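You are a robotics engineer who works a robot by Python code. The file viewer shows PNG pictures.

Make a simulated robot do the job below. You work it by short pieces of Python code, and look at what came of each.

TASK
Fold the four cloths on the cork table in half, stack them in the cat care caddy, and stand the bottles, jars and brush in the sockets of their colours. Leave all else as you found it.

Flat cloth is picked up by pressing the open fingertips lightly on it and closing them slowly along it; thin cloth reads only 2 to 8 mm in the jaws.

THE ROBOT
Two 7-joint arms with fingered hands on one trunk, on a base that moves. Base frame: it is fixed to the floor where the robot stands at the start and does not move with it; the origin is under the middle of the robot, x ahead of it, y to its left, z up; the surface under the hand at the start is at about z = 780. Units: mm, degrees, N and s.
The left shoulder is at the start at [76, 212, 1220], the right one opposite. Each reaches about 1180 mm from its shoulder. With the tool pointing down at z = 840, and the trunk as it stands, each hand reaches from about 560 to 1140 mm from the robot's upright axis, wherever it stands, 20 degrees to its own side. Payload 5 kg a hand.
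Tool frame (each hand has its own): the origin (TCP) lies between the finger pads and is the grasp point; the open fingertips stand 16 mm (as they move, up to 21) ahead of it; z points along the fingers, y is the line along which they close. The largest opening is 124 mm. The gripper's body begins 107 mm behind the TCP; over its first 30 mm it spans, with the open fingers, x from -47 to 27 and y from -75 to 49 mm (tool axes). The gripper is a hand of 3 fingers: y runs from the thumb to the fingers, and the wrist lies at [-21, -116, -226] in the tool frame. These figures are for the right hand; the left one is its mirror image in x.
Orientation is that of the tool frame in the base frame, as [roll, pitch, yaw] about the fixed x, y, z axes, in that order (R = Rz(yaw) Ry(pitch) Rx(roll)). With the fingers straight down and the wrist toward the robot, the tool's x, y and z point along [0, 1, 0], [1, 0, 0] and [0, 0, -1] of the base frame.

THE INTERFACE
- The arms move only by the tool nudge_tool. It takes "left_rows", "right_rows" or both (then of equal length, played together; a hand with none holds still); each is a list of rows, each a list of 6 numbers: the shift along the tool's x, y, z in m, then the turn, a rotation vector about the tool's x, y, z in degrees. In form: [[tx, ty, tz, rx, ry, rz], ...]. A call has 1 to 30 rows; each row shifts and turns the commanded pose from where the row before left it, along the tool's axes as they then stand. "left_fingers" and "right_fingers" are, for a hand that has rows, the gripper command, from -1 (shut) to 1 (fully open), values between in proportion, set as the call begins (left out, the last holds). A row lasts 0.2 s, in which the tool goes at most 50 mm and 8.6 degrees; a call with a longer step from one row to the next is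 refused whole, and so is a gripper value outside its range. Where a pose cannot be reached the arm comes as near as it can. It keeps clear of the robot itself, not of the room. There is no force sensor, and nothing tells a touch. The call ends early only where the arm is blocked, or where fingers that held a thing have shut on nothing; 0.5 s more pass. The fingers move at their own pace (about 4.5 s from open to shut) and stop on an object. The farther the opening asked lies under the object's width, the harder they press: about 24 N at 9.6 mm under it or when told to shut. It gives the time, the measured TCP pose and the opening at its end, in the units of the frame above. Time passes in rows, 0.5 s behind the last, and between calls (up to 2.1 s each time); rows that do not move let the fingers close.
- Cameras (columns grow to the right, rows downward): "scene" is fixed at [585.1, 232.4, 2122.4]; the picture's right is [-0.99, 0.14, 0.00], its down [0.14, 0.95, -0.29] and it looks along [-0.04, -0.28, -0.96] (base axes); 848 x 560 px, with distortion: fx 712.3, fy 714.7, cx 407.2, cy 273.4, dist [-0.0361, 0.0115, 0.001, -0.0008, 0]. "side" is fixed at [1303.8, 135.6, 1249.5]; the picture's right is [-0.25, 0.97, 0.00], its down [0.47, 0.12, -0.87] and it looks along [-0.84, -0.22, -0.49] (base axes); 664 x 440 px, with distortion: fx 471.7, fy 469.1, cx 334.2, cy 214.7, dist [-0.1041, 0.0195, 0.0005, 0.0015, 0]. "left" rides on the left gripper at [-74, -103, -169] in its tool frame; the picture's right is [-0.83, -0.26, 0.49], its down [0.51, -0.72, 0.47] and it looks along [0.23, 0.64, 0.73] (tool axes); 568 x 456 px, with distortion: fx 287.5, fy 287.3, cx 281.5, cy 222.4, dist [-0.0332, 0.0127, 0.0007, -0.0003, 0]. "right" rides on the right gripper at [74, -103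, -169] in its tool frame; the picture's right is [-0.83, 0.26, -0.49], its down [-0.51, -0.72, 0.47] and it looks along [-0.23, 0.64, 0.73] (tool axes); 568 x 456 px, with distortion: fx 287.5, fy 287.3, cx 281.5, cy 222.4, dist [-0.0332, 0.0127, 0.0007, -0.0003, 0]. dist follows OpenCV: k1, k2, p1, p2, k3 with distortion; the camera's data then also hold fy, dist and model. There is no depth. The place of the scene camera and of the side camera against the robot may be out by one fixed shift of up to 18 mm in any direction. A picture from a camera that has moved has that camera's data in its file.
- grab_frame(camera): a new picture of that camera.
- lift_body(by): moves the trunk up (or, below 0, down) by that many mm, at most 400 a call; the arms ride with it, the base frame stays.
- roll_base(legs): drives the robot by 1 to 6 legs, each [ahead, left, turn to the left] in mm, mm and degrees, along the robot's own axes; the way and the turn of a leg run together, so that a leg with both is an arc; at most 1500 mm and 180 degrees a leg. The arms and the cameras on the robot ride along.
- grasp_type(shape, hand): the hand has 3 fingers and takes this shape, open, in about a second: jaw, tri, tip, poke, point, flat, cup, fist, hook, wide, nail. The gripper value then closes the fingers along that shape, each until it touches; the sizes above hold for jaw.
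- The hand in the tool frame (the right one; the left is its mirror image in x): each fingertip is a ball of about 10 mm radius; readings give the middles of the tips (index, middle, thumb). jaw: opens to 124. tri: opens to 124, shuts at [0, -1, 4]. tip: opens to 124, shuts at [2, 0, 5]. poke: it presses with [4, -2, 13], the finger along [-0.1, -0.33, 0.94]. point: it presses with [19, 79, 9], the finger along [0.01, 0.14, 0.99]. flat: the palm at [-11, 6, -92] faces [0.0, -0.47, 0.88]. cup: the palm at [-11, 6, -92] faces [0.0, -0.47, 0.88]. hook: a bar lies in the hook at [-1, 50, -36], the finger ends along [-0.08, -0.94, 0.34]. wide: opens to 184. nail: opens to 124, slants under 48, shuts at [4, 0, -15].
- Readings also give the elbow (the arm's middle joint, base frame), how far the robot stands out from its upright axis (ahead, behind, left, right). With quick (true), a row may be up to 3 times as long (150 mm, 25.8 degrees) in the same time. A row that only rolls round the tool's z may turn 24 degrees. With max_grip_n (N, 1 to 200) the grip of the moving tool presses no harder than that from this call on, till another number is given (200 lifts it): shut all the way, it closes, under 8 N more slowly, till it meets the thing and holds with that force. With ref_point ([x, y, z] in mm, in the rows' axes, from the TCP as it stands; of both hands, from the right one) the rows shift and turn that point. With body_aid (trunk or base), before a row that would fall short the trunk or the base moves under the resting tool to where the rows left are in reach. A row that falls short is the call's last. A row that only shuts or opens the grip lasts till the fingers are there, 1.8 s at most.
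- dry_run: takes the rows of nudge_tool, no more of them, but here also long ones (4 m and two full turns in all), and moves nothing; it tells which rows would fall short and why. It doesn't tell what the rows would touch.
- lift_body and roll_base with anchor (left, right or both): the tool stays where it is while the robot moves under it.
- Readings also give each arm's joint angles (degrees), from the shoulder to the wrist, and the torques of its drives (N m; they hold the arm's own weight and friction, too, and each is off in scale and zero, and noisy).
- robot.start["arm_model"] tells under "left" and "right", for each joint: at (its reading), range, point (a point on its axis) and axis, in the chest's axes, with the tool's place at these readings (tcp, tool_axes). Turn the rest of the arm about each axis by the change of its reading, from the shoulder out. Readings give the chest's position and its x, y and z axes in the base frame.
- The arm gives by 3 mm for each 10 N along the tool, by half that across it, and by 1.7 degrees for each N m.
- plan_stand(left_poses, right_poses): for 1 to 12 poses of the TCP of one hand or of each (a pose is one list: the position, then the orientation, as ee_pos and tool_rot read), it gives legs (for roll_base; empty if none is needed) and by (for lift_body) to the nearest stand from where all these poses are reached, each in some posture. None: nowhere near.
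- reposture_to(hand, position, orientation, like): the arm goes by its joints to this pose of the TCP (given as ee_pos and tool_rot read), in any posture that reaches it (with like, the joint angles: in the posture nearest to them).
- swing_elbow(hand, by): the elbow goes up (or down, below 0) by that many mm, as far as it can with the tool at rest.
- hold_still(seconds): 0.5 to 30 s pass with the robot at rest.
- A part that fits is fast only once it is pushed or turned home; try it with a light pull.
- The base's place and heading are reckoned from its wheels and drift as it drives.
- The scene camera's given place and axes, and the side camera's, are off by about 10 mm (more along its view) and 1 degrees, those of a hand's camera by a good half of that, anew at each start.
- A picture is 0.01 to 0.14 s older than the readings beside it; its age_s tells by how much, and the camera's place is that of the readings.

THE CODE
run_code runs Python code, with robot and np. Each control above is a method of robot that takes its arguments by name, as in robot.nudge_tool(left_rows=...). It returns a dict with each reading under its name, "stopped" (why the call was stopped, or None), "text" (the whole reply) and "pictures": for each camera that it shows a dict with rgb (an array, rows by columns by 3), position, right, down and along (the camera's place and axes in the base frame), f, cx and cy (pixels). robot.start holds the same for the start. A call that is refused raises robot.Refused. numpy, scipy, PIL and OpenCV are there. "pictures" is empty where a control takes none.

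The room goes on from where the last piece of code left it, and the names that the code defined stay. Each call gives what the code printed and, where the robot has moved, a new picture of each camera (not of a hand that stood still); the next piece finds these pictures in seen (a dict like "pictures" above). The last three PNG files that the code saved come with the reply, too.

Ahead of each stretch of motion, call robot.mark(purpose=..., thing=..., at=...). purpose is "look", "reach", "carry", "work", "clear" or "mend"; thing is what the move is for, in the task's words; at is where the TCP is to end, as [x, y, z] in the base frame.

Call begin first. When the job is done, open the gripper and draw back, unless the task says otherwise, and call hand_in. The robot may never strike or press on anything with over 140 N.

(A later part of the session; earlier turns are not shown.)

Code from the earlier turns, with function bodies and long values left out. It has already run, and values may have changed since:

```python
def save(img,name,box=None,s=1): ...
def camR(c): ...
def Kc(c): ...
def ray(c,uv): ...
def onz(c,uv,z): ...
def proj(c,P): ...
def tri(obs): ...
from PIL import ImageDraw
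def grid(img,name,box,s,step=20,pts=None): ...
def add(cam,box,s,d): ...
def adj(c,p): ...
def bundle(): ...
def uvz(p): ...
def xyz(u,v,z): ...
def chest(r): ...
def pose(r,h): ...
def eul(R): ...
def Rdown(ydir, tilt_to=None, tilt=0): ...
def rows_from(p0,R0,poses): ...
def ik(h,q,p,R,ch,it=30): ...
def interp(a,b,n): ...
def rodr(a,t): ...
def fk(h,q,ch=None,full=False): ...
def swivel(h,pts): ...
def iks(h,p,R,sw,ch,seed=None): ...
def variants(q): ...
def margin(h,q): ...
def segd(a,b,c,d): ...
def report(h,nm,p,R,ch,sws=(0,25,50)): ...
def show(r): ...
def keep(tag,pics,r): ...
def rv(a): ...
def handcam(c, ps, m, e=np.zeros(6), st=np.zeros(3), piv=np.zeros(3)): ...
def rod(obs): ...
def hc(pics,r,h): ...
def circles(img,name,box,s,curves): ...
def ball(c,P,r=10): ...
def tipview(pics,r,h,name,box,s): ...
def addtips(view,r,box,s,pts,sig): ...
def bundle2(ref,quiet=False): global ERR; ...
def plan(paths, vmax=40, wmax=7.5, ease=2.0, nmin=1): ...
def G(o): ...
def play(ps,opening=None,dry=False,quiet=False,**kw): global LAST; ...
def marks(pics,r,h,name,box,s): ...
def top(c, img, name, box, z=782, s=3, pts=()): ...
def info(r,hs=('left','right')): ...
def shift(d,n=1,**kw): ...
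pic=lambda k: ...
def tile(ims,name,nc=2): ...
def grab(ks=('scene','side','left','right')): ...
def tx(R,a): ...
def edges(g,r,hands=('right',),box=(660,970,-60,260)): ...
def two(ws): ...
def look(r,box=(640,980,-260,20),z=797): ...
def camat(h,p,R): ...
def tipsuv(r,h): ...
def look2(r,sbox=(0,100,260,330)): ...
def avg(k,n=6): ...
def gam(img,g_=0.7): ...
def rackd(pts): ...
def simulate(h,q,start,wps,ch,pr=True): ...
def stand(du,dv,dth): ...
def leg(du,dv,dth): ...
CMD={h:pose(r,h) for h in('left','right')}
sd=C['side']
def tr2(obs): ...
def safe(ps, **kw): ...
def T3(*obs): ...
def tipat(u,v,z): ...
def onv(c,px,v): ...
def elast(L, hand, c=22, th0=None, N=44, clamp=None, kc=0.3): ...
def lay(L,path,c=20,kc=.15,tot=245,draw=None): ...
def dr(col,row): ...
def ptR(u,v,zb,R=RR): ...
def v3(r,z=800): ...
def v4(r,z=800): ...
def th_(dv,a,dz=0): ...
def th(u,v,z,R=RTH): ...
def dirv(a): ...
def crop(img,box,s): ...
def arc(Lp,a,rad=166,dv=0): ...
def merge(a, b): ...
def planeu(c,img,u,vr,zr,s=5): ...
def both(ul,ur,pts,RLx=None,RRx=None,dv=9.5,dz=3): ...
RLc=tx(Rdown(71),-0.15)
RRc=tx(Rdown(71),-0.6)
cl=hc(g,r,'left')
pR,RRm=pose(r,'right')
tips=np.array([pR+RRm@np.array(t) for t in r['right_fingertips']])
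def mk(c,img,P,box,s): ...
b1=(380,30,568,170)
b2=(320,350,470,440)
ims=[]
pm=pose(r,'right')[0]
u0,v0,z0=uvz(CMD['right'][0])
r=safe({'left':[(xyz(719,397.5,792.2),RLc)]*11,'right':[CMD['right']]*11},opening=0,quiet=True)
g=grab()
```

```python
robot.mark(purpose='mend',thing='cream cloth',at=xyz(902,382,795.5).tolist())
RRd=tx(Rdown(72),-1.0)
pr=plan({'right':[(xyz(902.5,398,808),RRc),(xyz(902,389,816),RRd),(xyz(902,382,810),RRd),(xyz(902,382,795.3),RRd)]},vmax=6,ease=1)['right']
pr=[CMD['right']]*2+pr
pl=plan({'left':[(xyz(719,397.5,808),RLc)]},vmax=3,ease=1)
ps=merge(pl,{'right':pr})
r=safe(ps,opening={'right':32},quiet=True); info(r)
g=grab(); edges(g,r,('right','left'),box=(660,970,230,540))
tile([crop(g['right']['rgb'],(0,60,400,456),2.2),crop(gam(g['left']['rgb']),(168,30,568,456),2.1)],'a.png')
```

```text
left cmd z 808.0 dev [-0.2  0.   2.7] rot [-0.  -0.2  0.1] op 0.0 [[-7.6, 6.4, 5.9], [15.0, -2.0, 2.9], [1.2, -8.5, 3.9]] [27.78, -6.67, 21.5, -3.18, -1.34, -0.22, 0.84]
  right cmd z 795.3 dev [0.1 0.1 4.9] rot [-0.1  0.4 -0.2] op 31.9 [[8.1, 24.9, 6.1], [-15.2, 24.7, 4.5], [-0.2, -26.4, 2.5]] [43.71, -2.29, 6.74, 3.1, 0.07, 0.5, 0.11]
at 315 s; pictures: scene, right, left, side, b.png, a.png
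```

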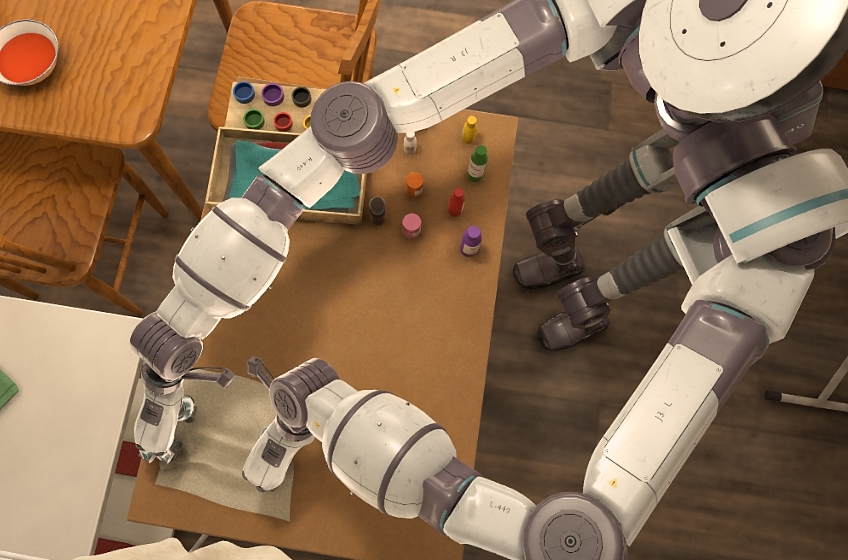

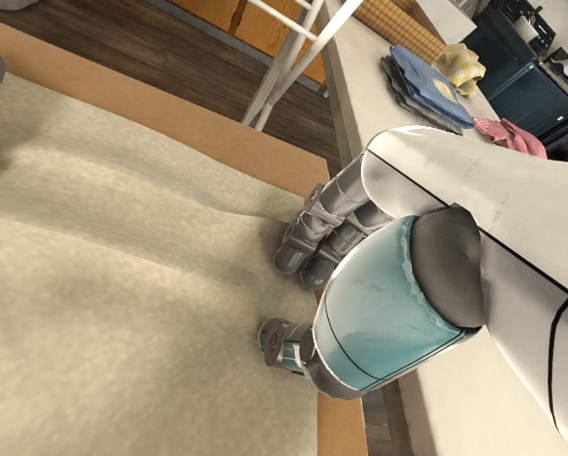

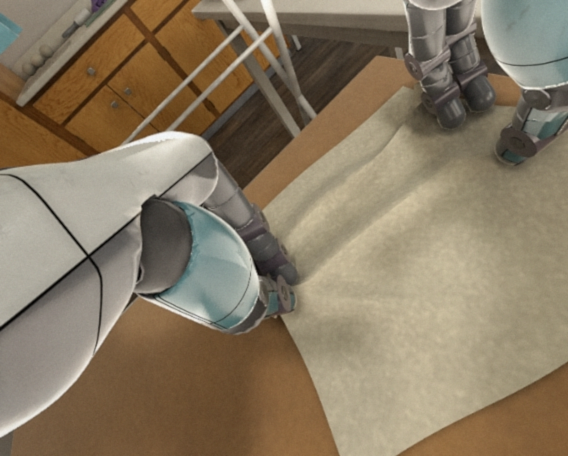

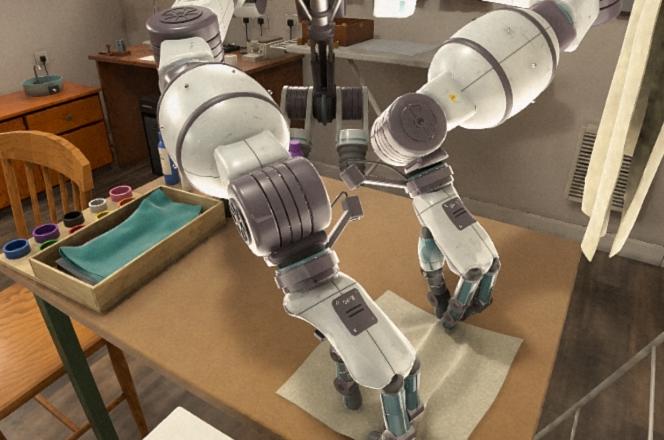

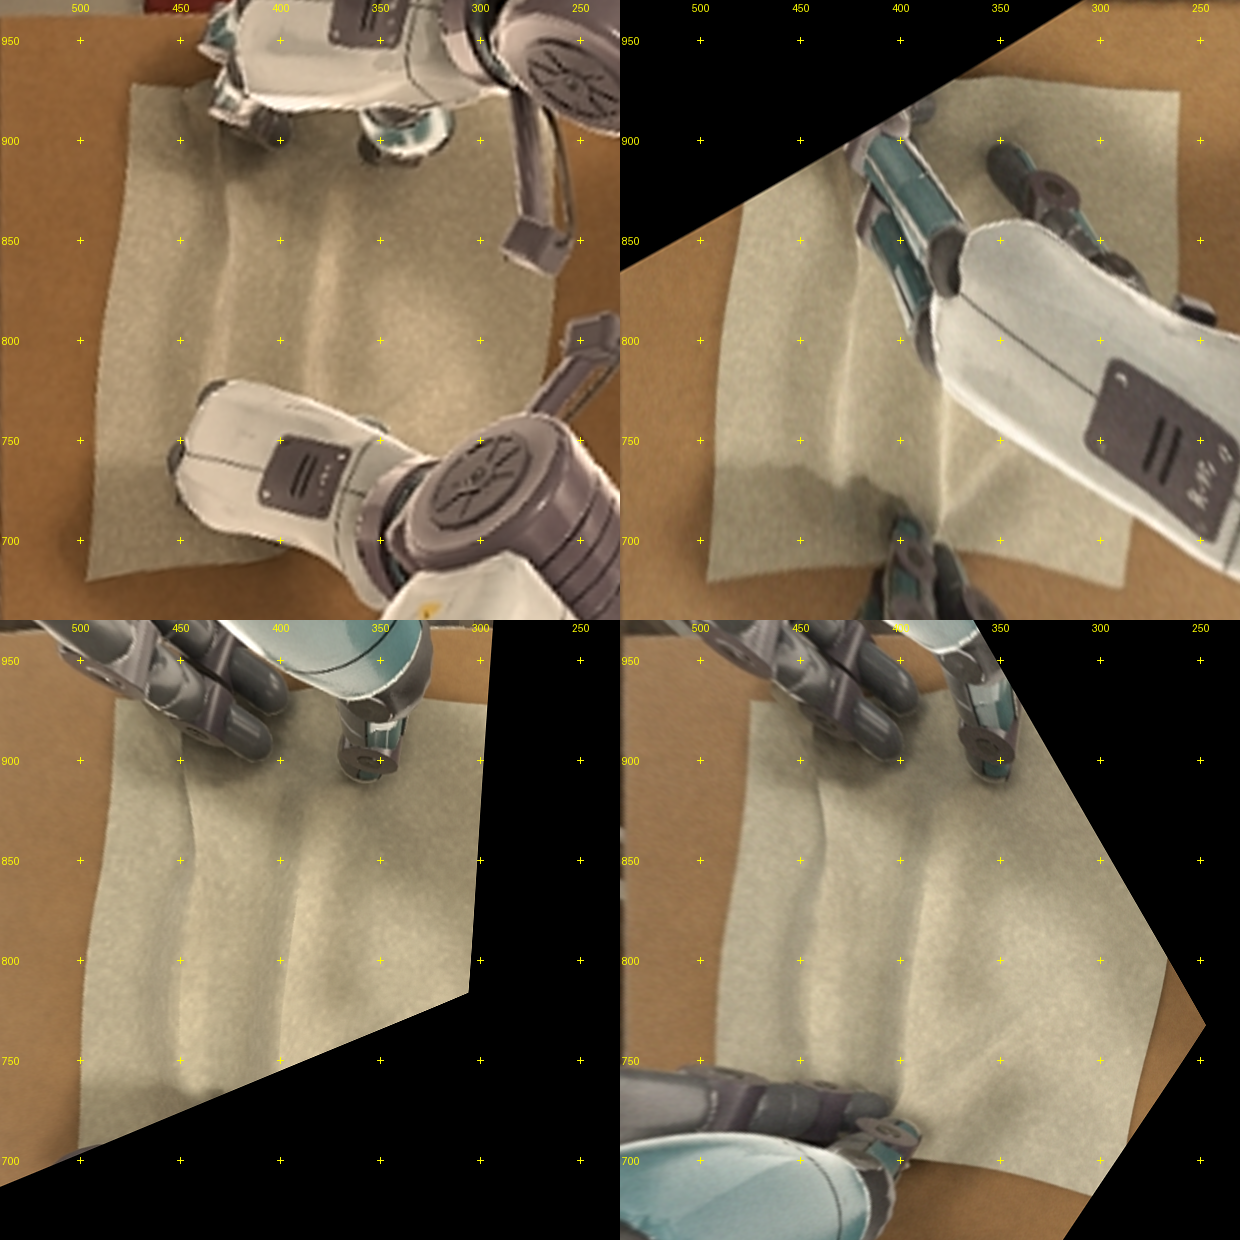

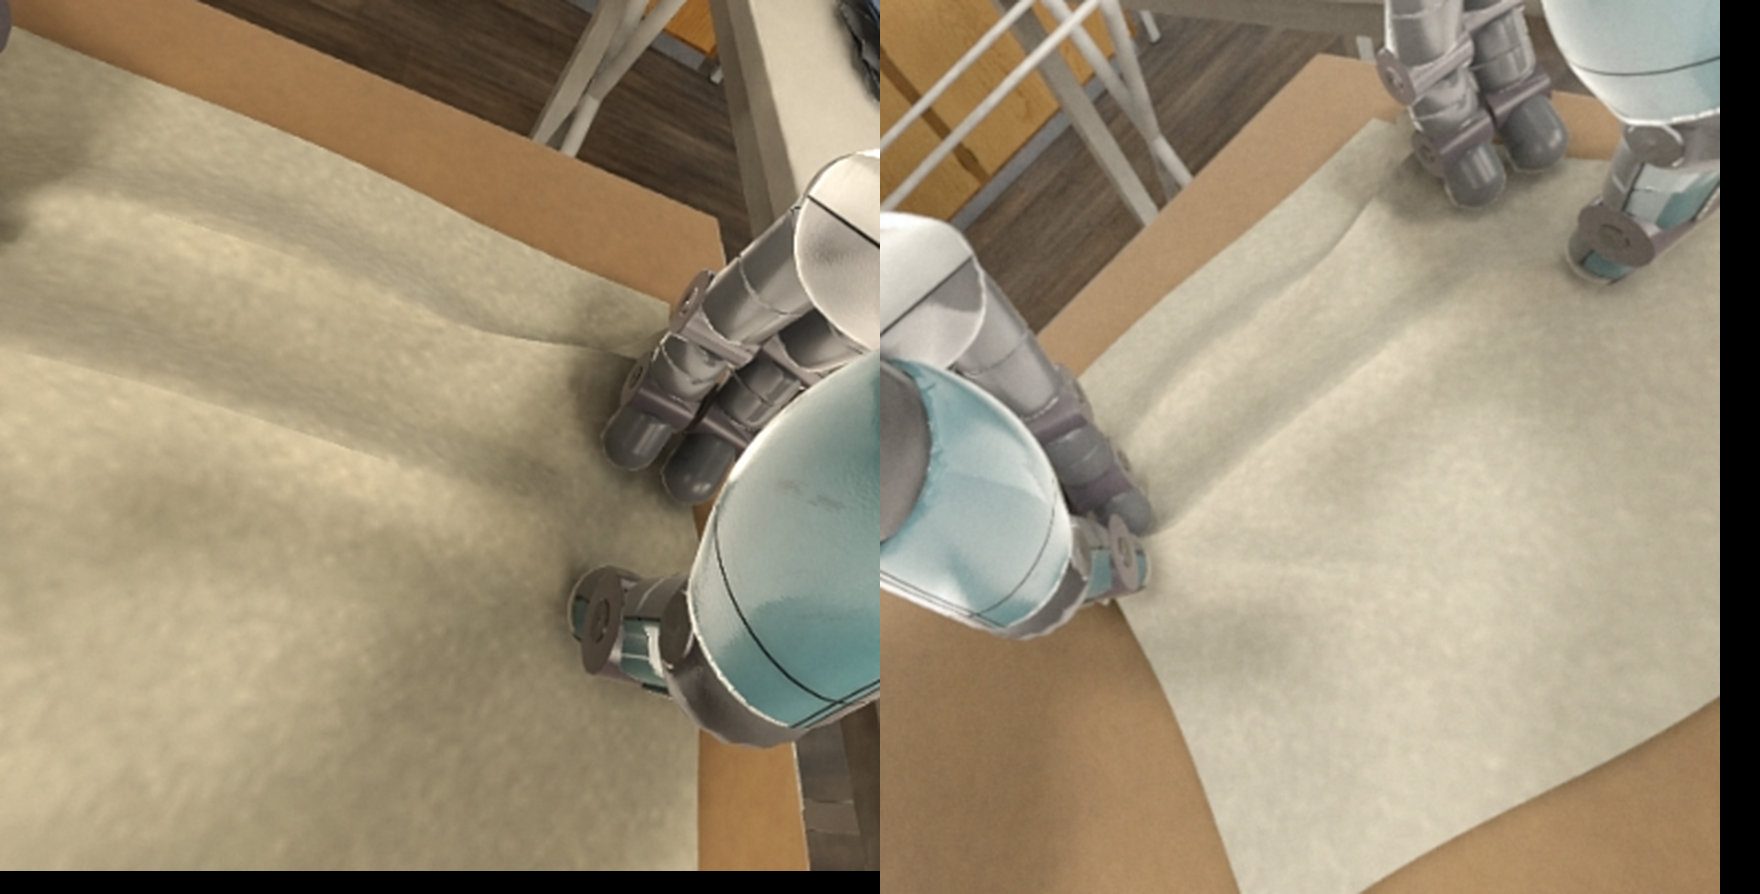

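```python
pr=[(xyz(902,v,z),RRd) for v,z in [(382,802),(384,807),(388,808),(392,806),(393,801),(393,796.5),(393,795)]]
r=safe({'right':pr},opening={'right':48},quiet=True); info(r,('right',))
g=grab(); a1=crop(gam(g['left']['rgb']),(330,20,568,230),4)
r=safe({'right':[CMD['right']]*11},opening={'right':0},quiet=True); info(r)
g=grab(); edges(g,r,('right','left'),box=(660,970,230,540))
tile([a1,crop(gam(g['left']['rgb']),(330,20,568,230),4),crop(g['right']['rgb'],(130,180,370,400),4)],'a.png')
```

```text
right cmd z 795.0 dev [-0.3  0.2  5.5] rot [ 0.1  0.4 -0.2] op 47.9 [[8.0, 34.3, 5.0], [-15.1, 34.5, 5.1], [0.2, -35.0, 3.4]] [42.26, -3.91, 5.75, 3.86, 0.19, 0.5, 0.12]
  left cmd z 808.0 dev [-0.6 -0.7  3.3] rot [-0.  -0.2  0.1] op 0.0 [[-7.6, 6.4, 5.9], [15.0, -2.0, 2.9], [1.2, -8.5, 3.9]] [27.34, -5.11, 20.61, -4.15, -1.28, -0.31, 0.73]
  right cmd z 795.0 dev [-1.1 -1.   6.9] rot [ 0.3  0.4 -0.2] op 0.0 [[7.6, 2.6, 5.6], [-17.0, 0.7, 5.0], [-1.6, -14.6, 6.1]] [42.7, -4.14, 5.9, 4.01, 0.08, 1.76, 0.08]
at 322 s; pictures: scene, right, side, b.png, a.png
```

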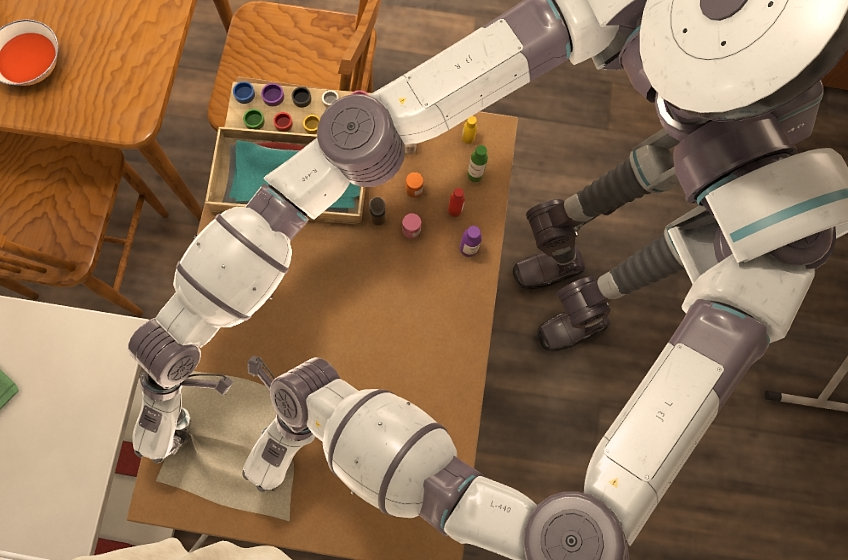

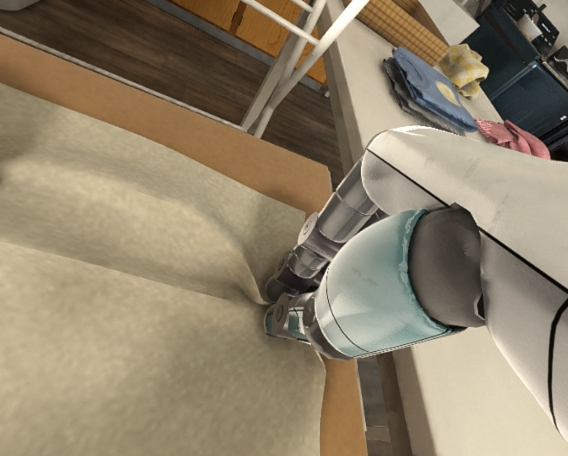

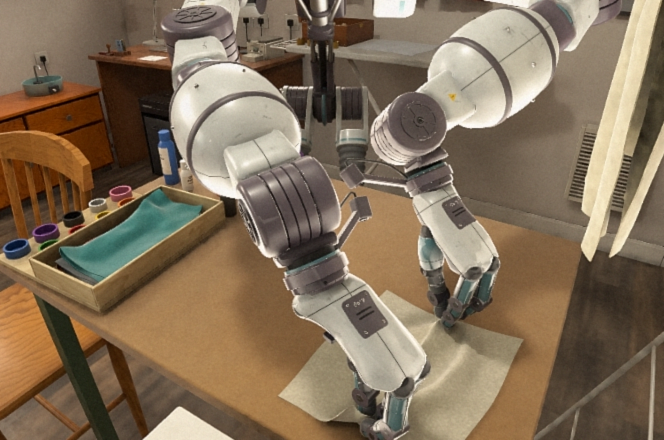

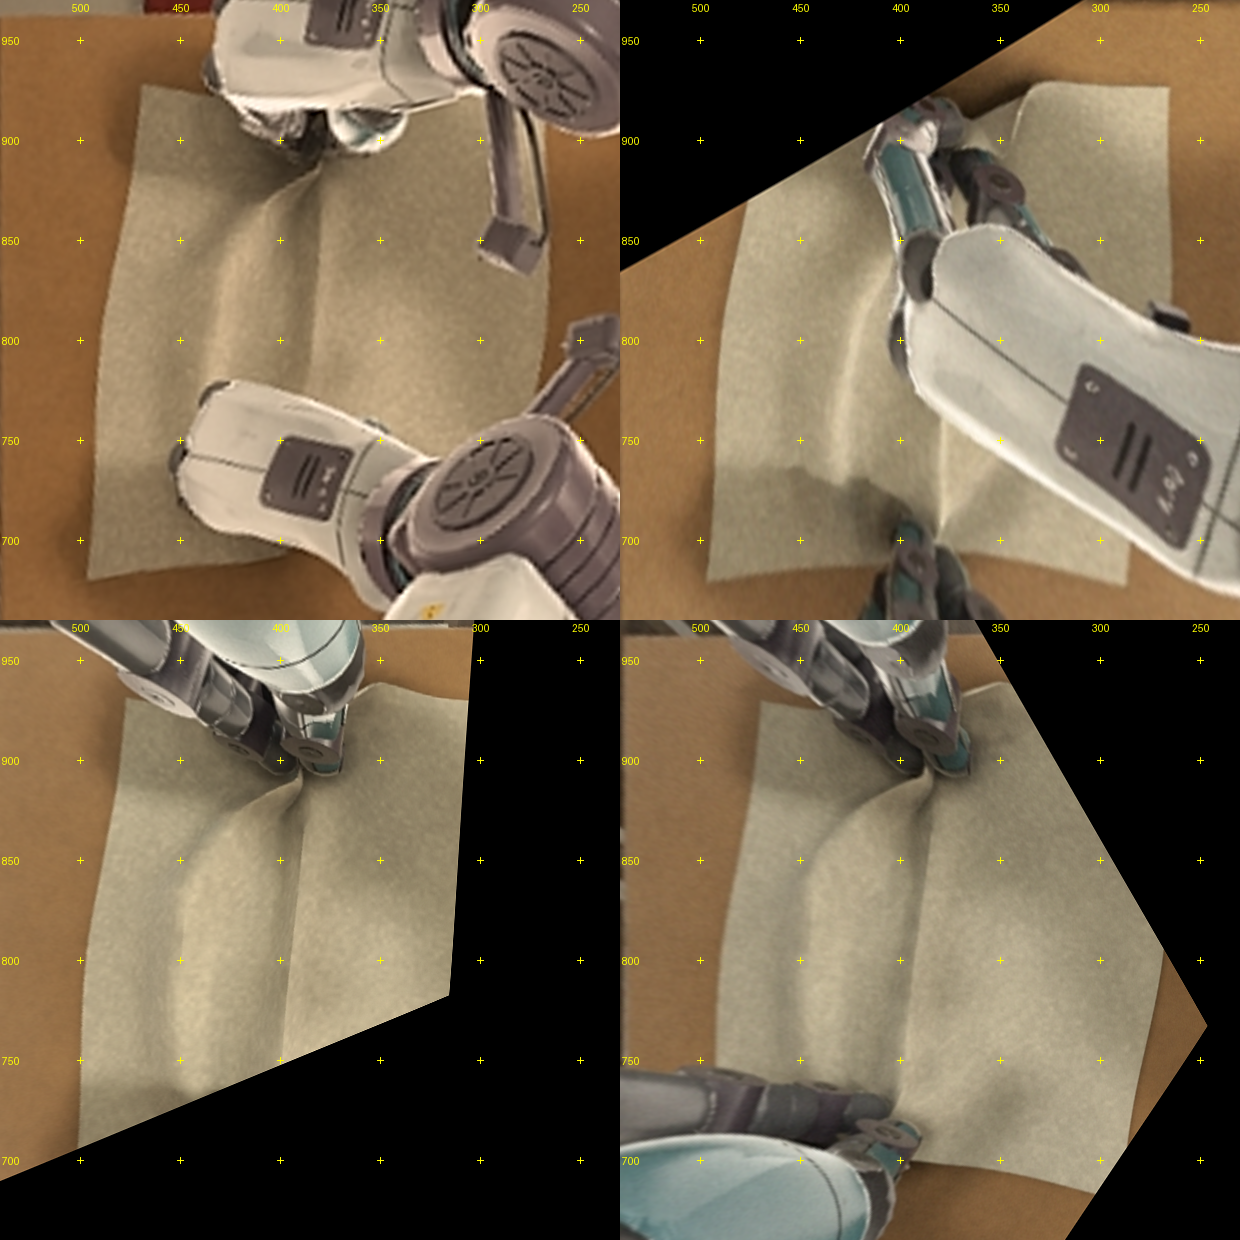

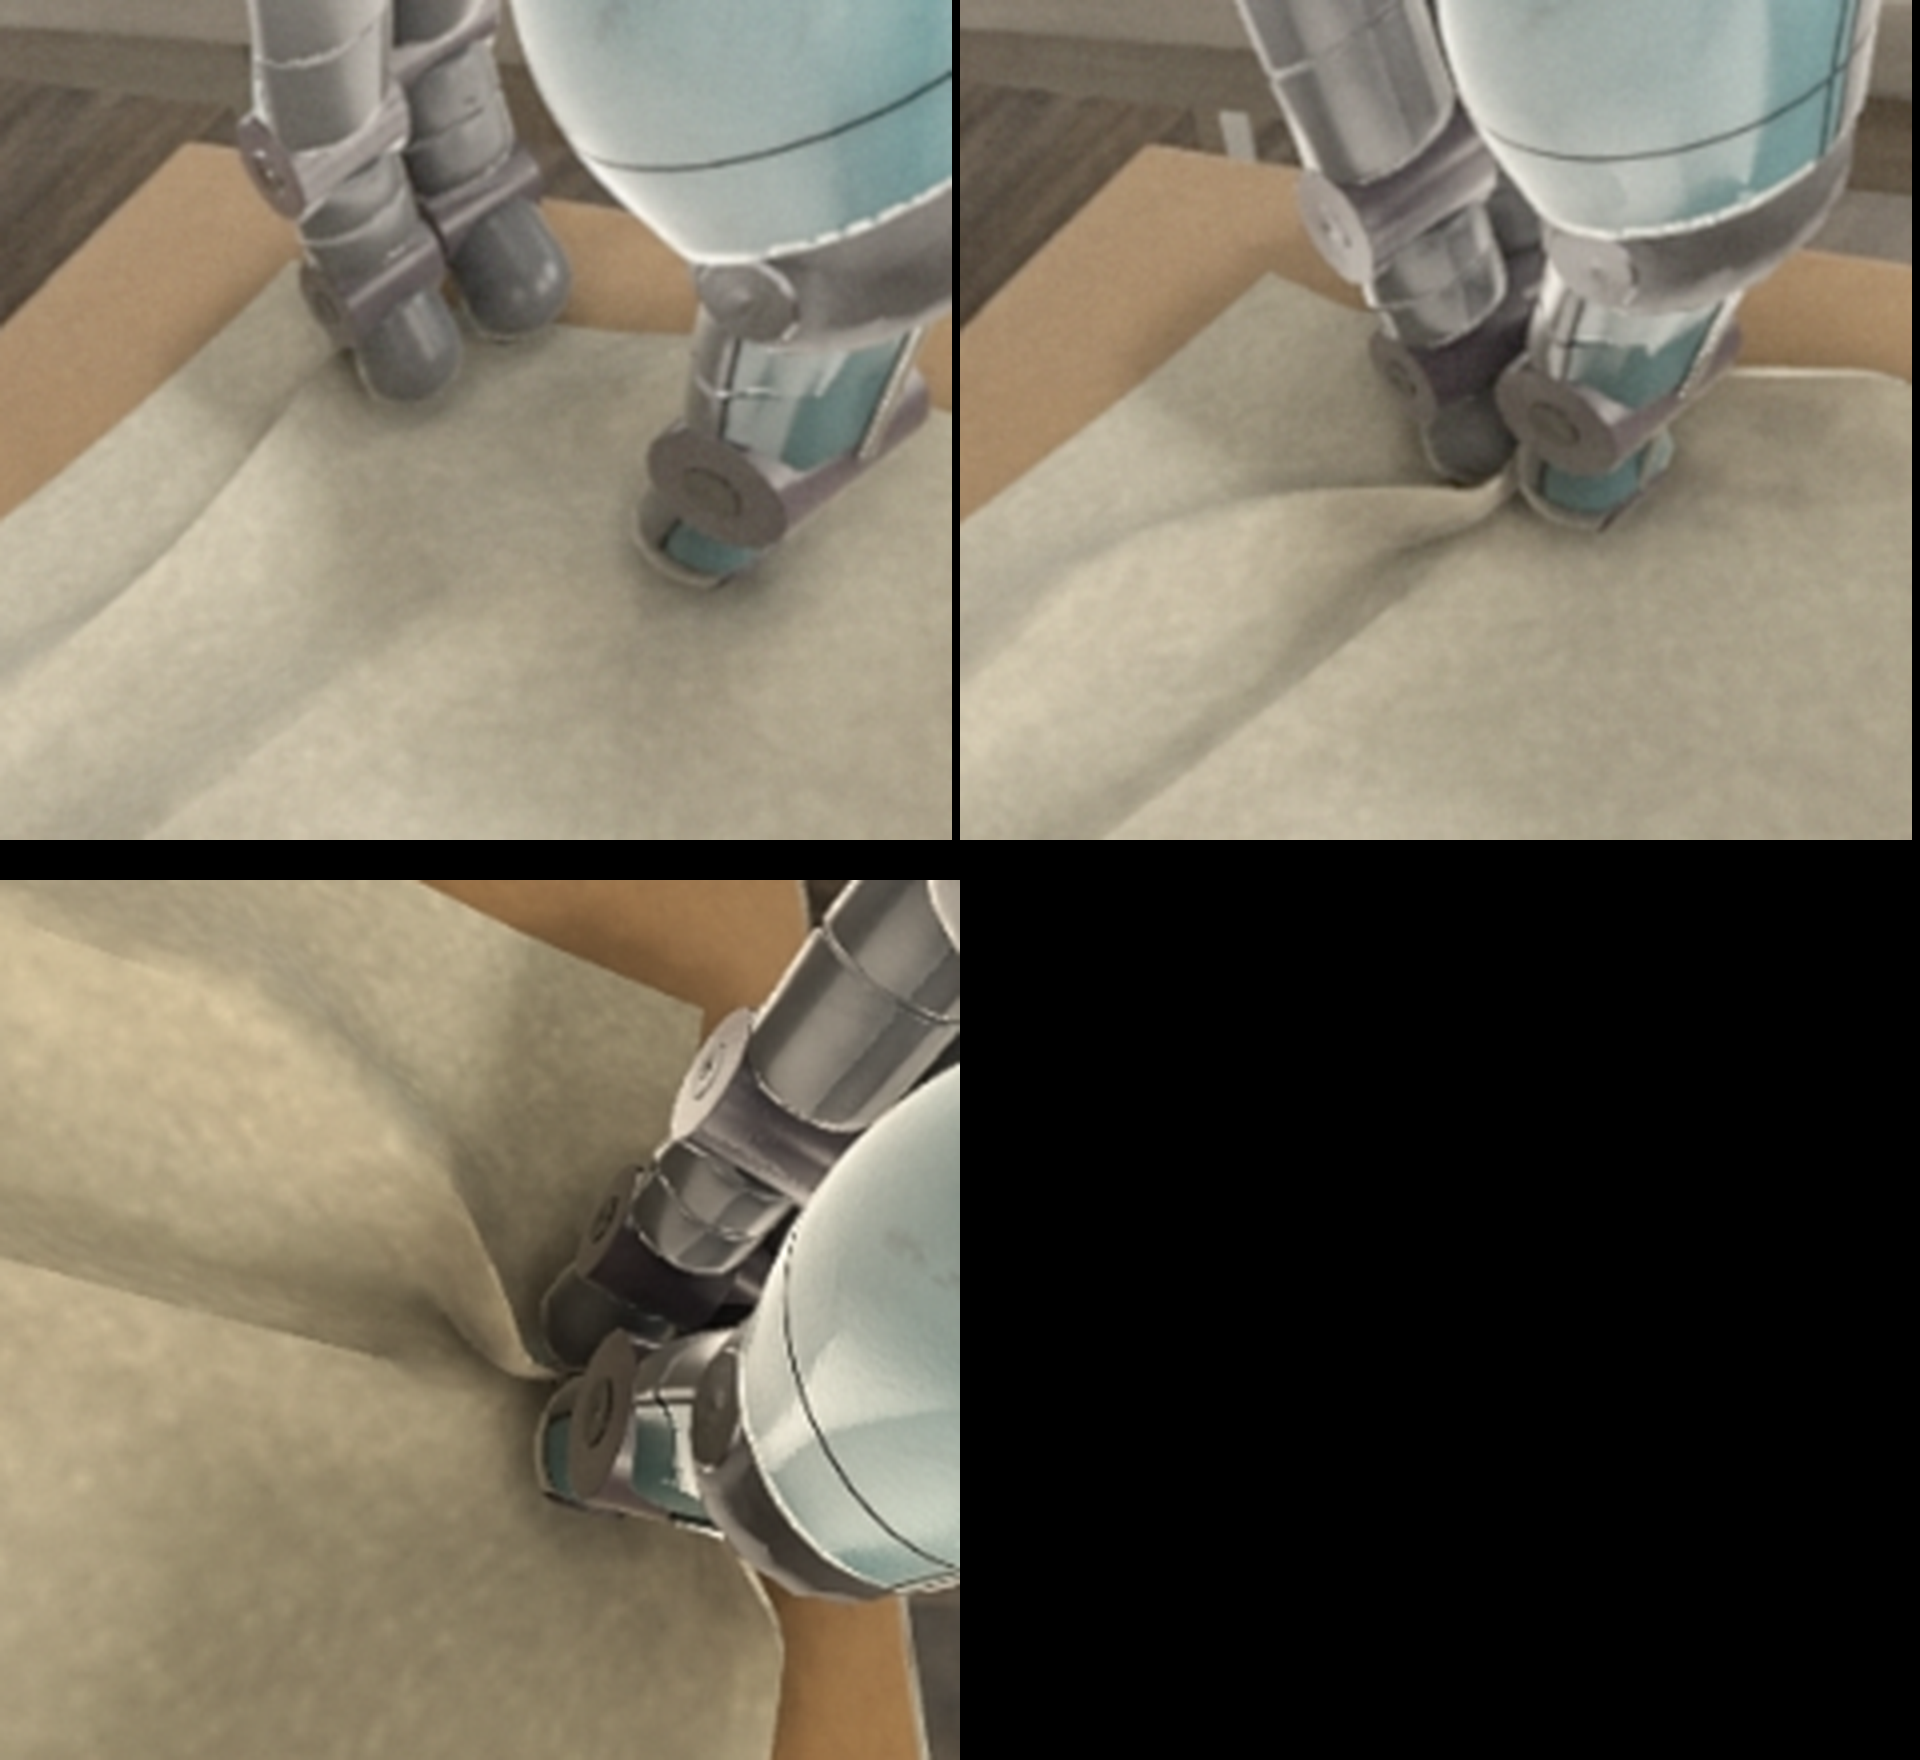

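```python
robot.mark(purpose='work',thing='cream cloth',at=xyz(719,270,935).tolist())
ps=plan({'left':[(xyz(719,393,830),RLc),(xyz(719,365,900),Rdown(73)),(xyz(719,270,935),Rdown(75))],
         'right':[(xyz(902,391,828),RRd),(xyz(902,372,902),Rdown(77)),(xyz(902,283,938),Rdown(84))]},vmax=25)
if play(ps,dry=True):
    r=safe(ps,quiet=True); info(r)
    g=grab(); tile([crop(g['right']['rgb'],(0,60,400,456),2.2),crop(gam(g['left']['rgb']),(168,30,568,456),2.1)],'a.png'); save(g['side']['rgb'],'b.png',(200,190,450,440),5)
```

```text
dry 11 every row is in reach
  left cmd z 935.0 dev [0.1 0.3 2. ] rot [-0.1  0.2  0.1] op 0.0 [[-7.6, 6.4, 5.9], [15.0, -2.0, 2.9], [1.2, -8.5, 3.9]] [27.14, -5.65, 21.31, -3.85, -1.14, -0.49, 0.72]
  right cmd z 938.0 dev [ 0.3 -0.   2.1] rot [0.1 0.3 0.2] op 0.0 [[7.6, 2.6, 5.6], [-17.0, 0.7, 5.0], [-1.6, -14.6, 6.1]] [48.13, 0.67, 14.42, 3.18, 0.29, 1.18, 0.19]
at 326 s; pictures: scene, right, left, side, a.png, b.png
```

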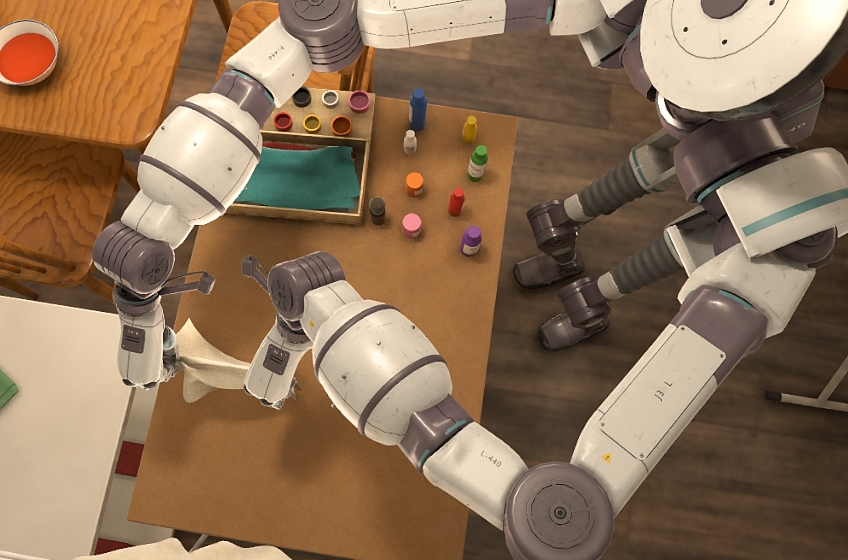

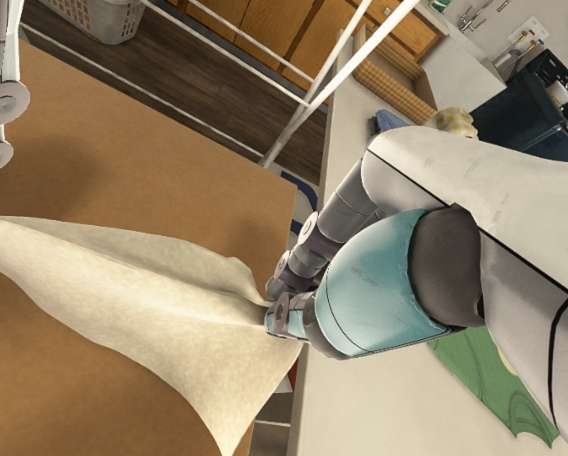

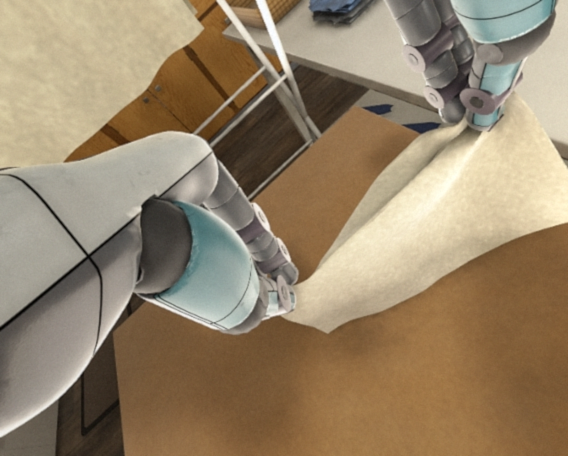

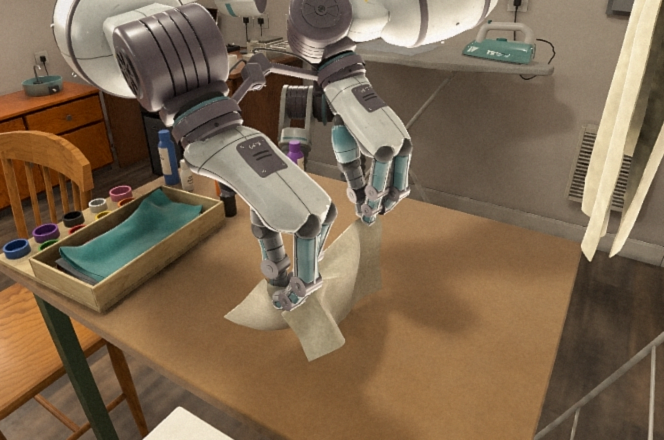

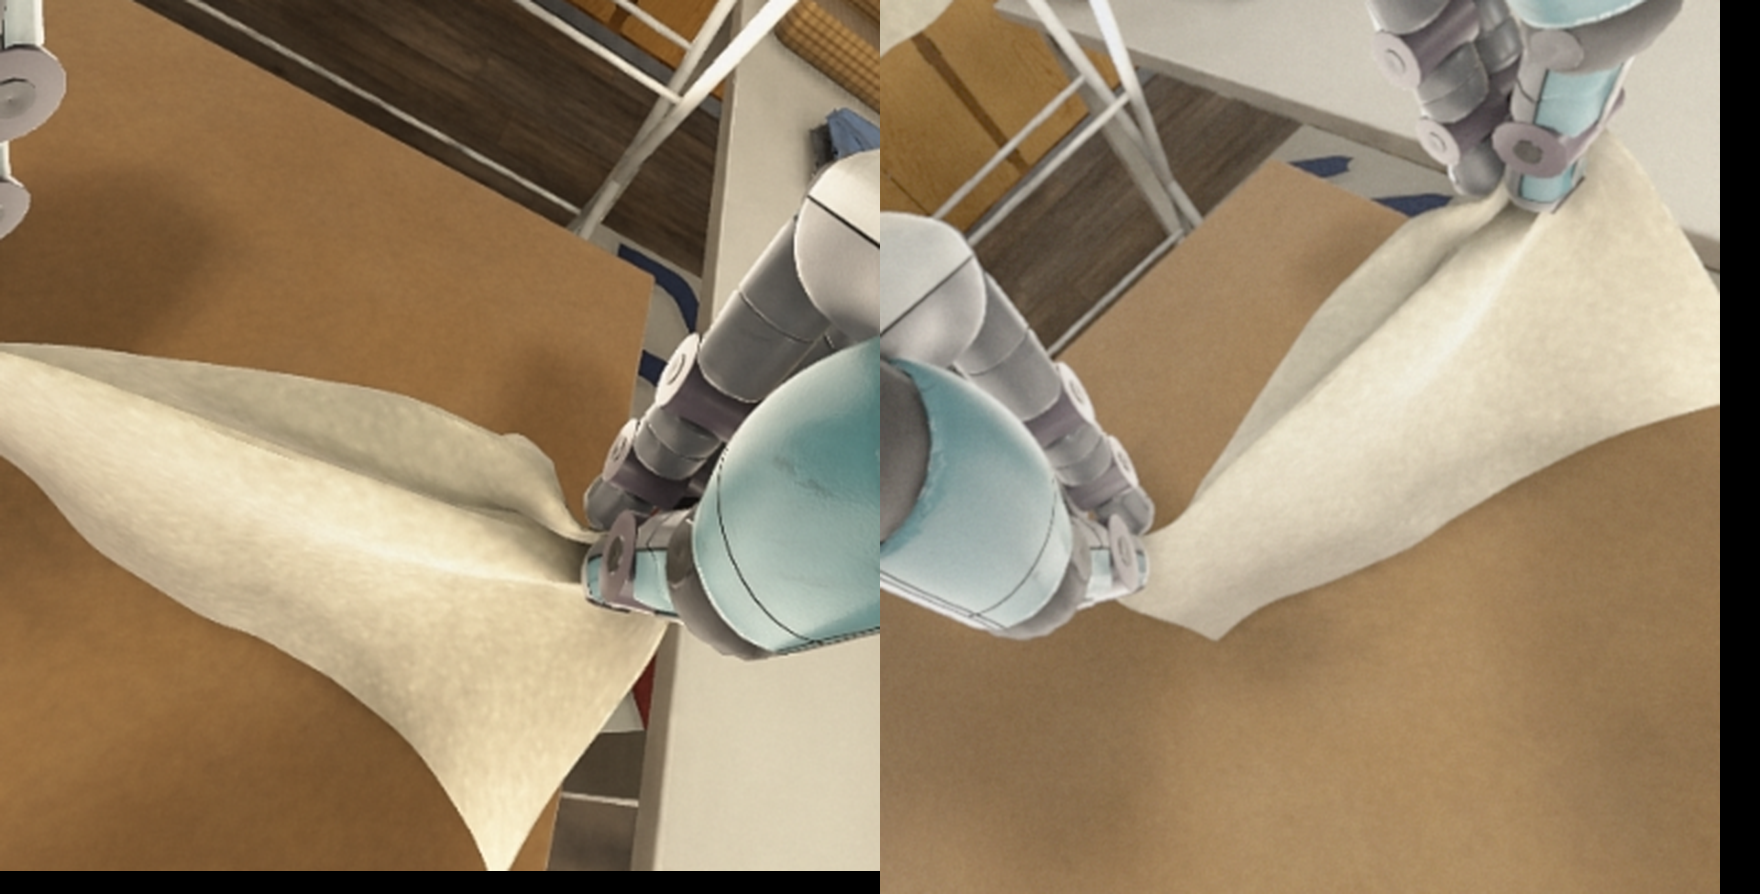

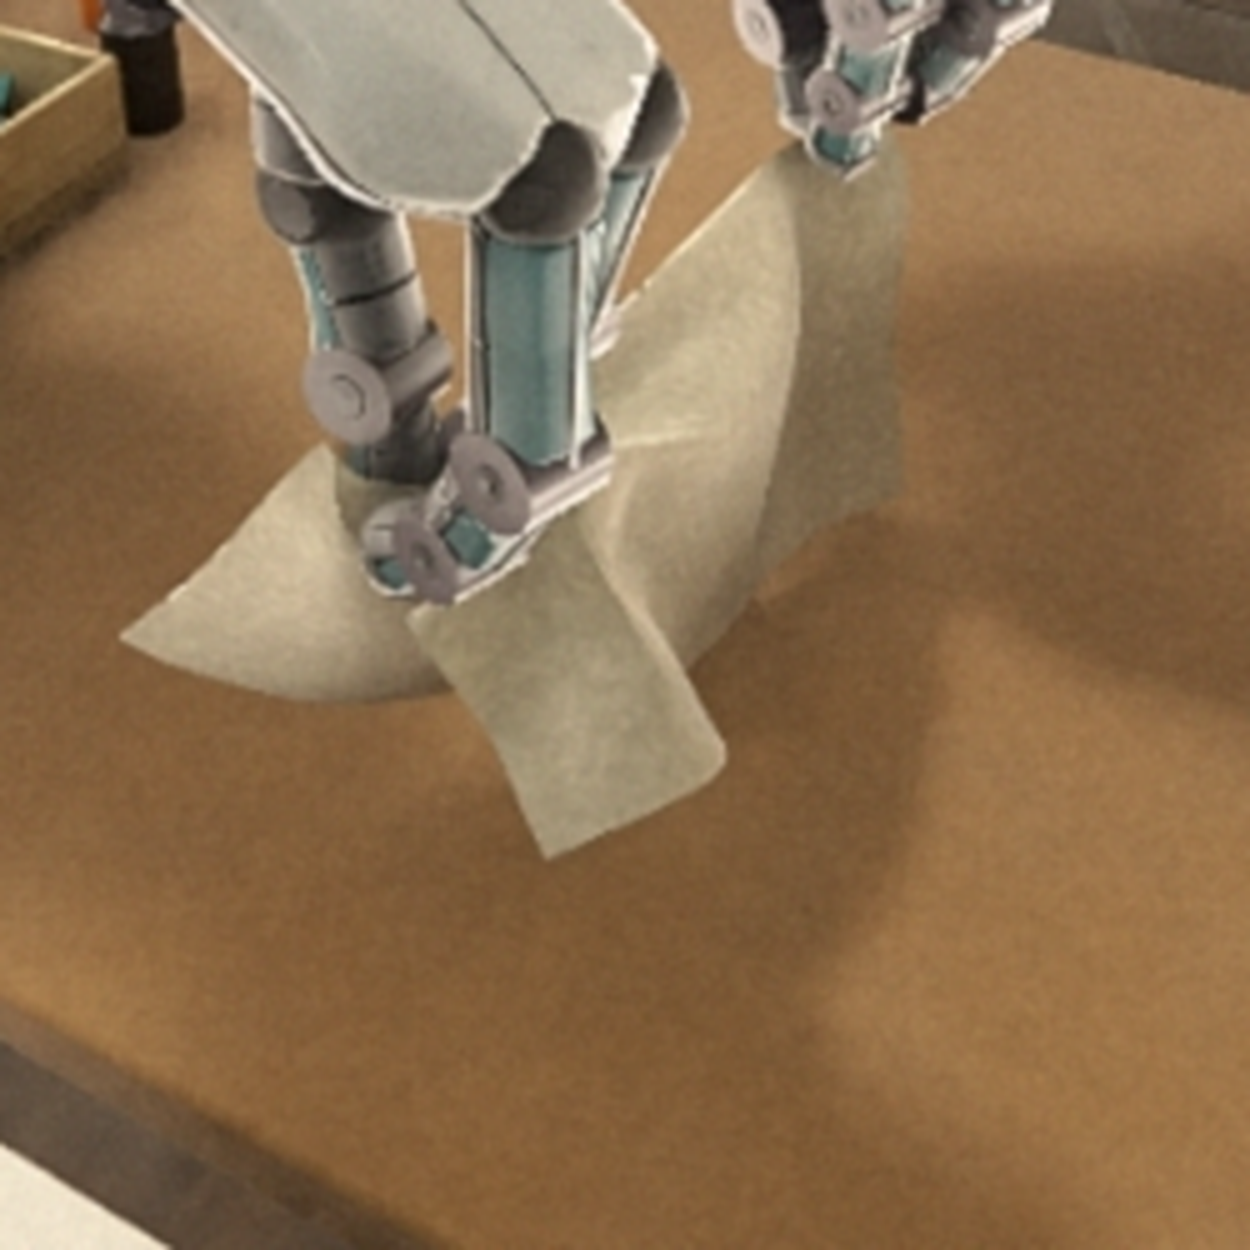

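```python
g={k:avg(k,5) for k in ('scene','side','left','right')}
cr=hc(g,r,'right'); cl=hc(g,r,'left')
tile([crop(g['scene']['rgb'],(150,300,320,420),5.6),crop(g['side']['rgb'],(210,200,400,380),5),crop(g['right']['rgb'],(0,190,330,456),2.9),crop(gam(g['left']['rgb']),(250,70,568,350),3)],'a.png')
```

```text
at 327 s; pictures: a.png
```

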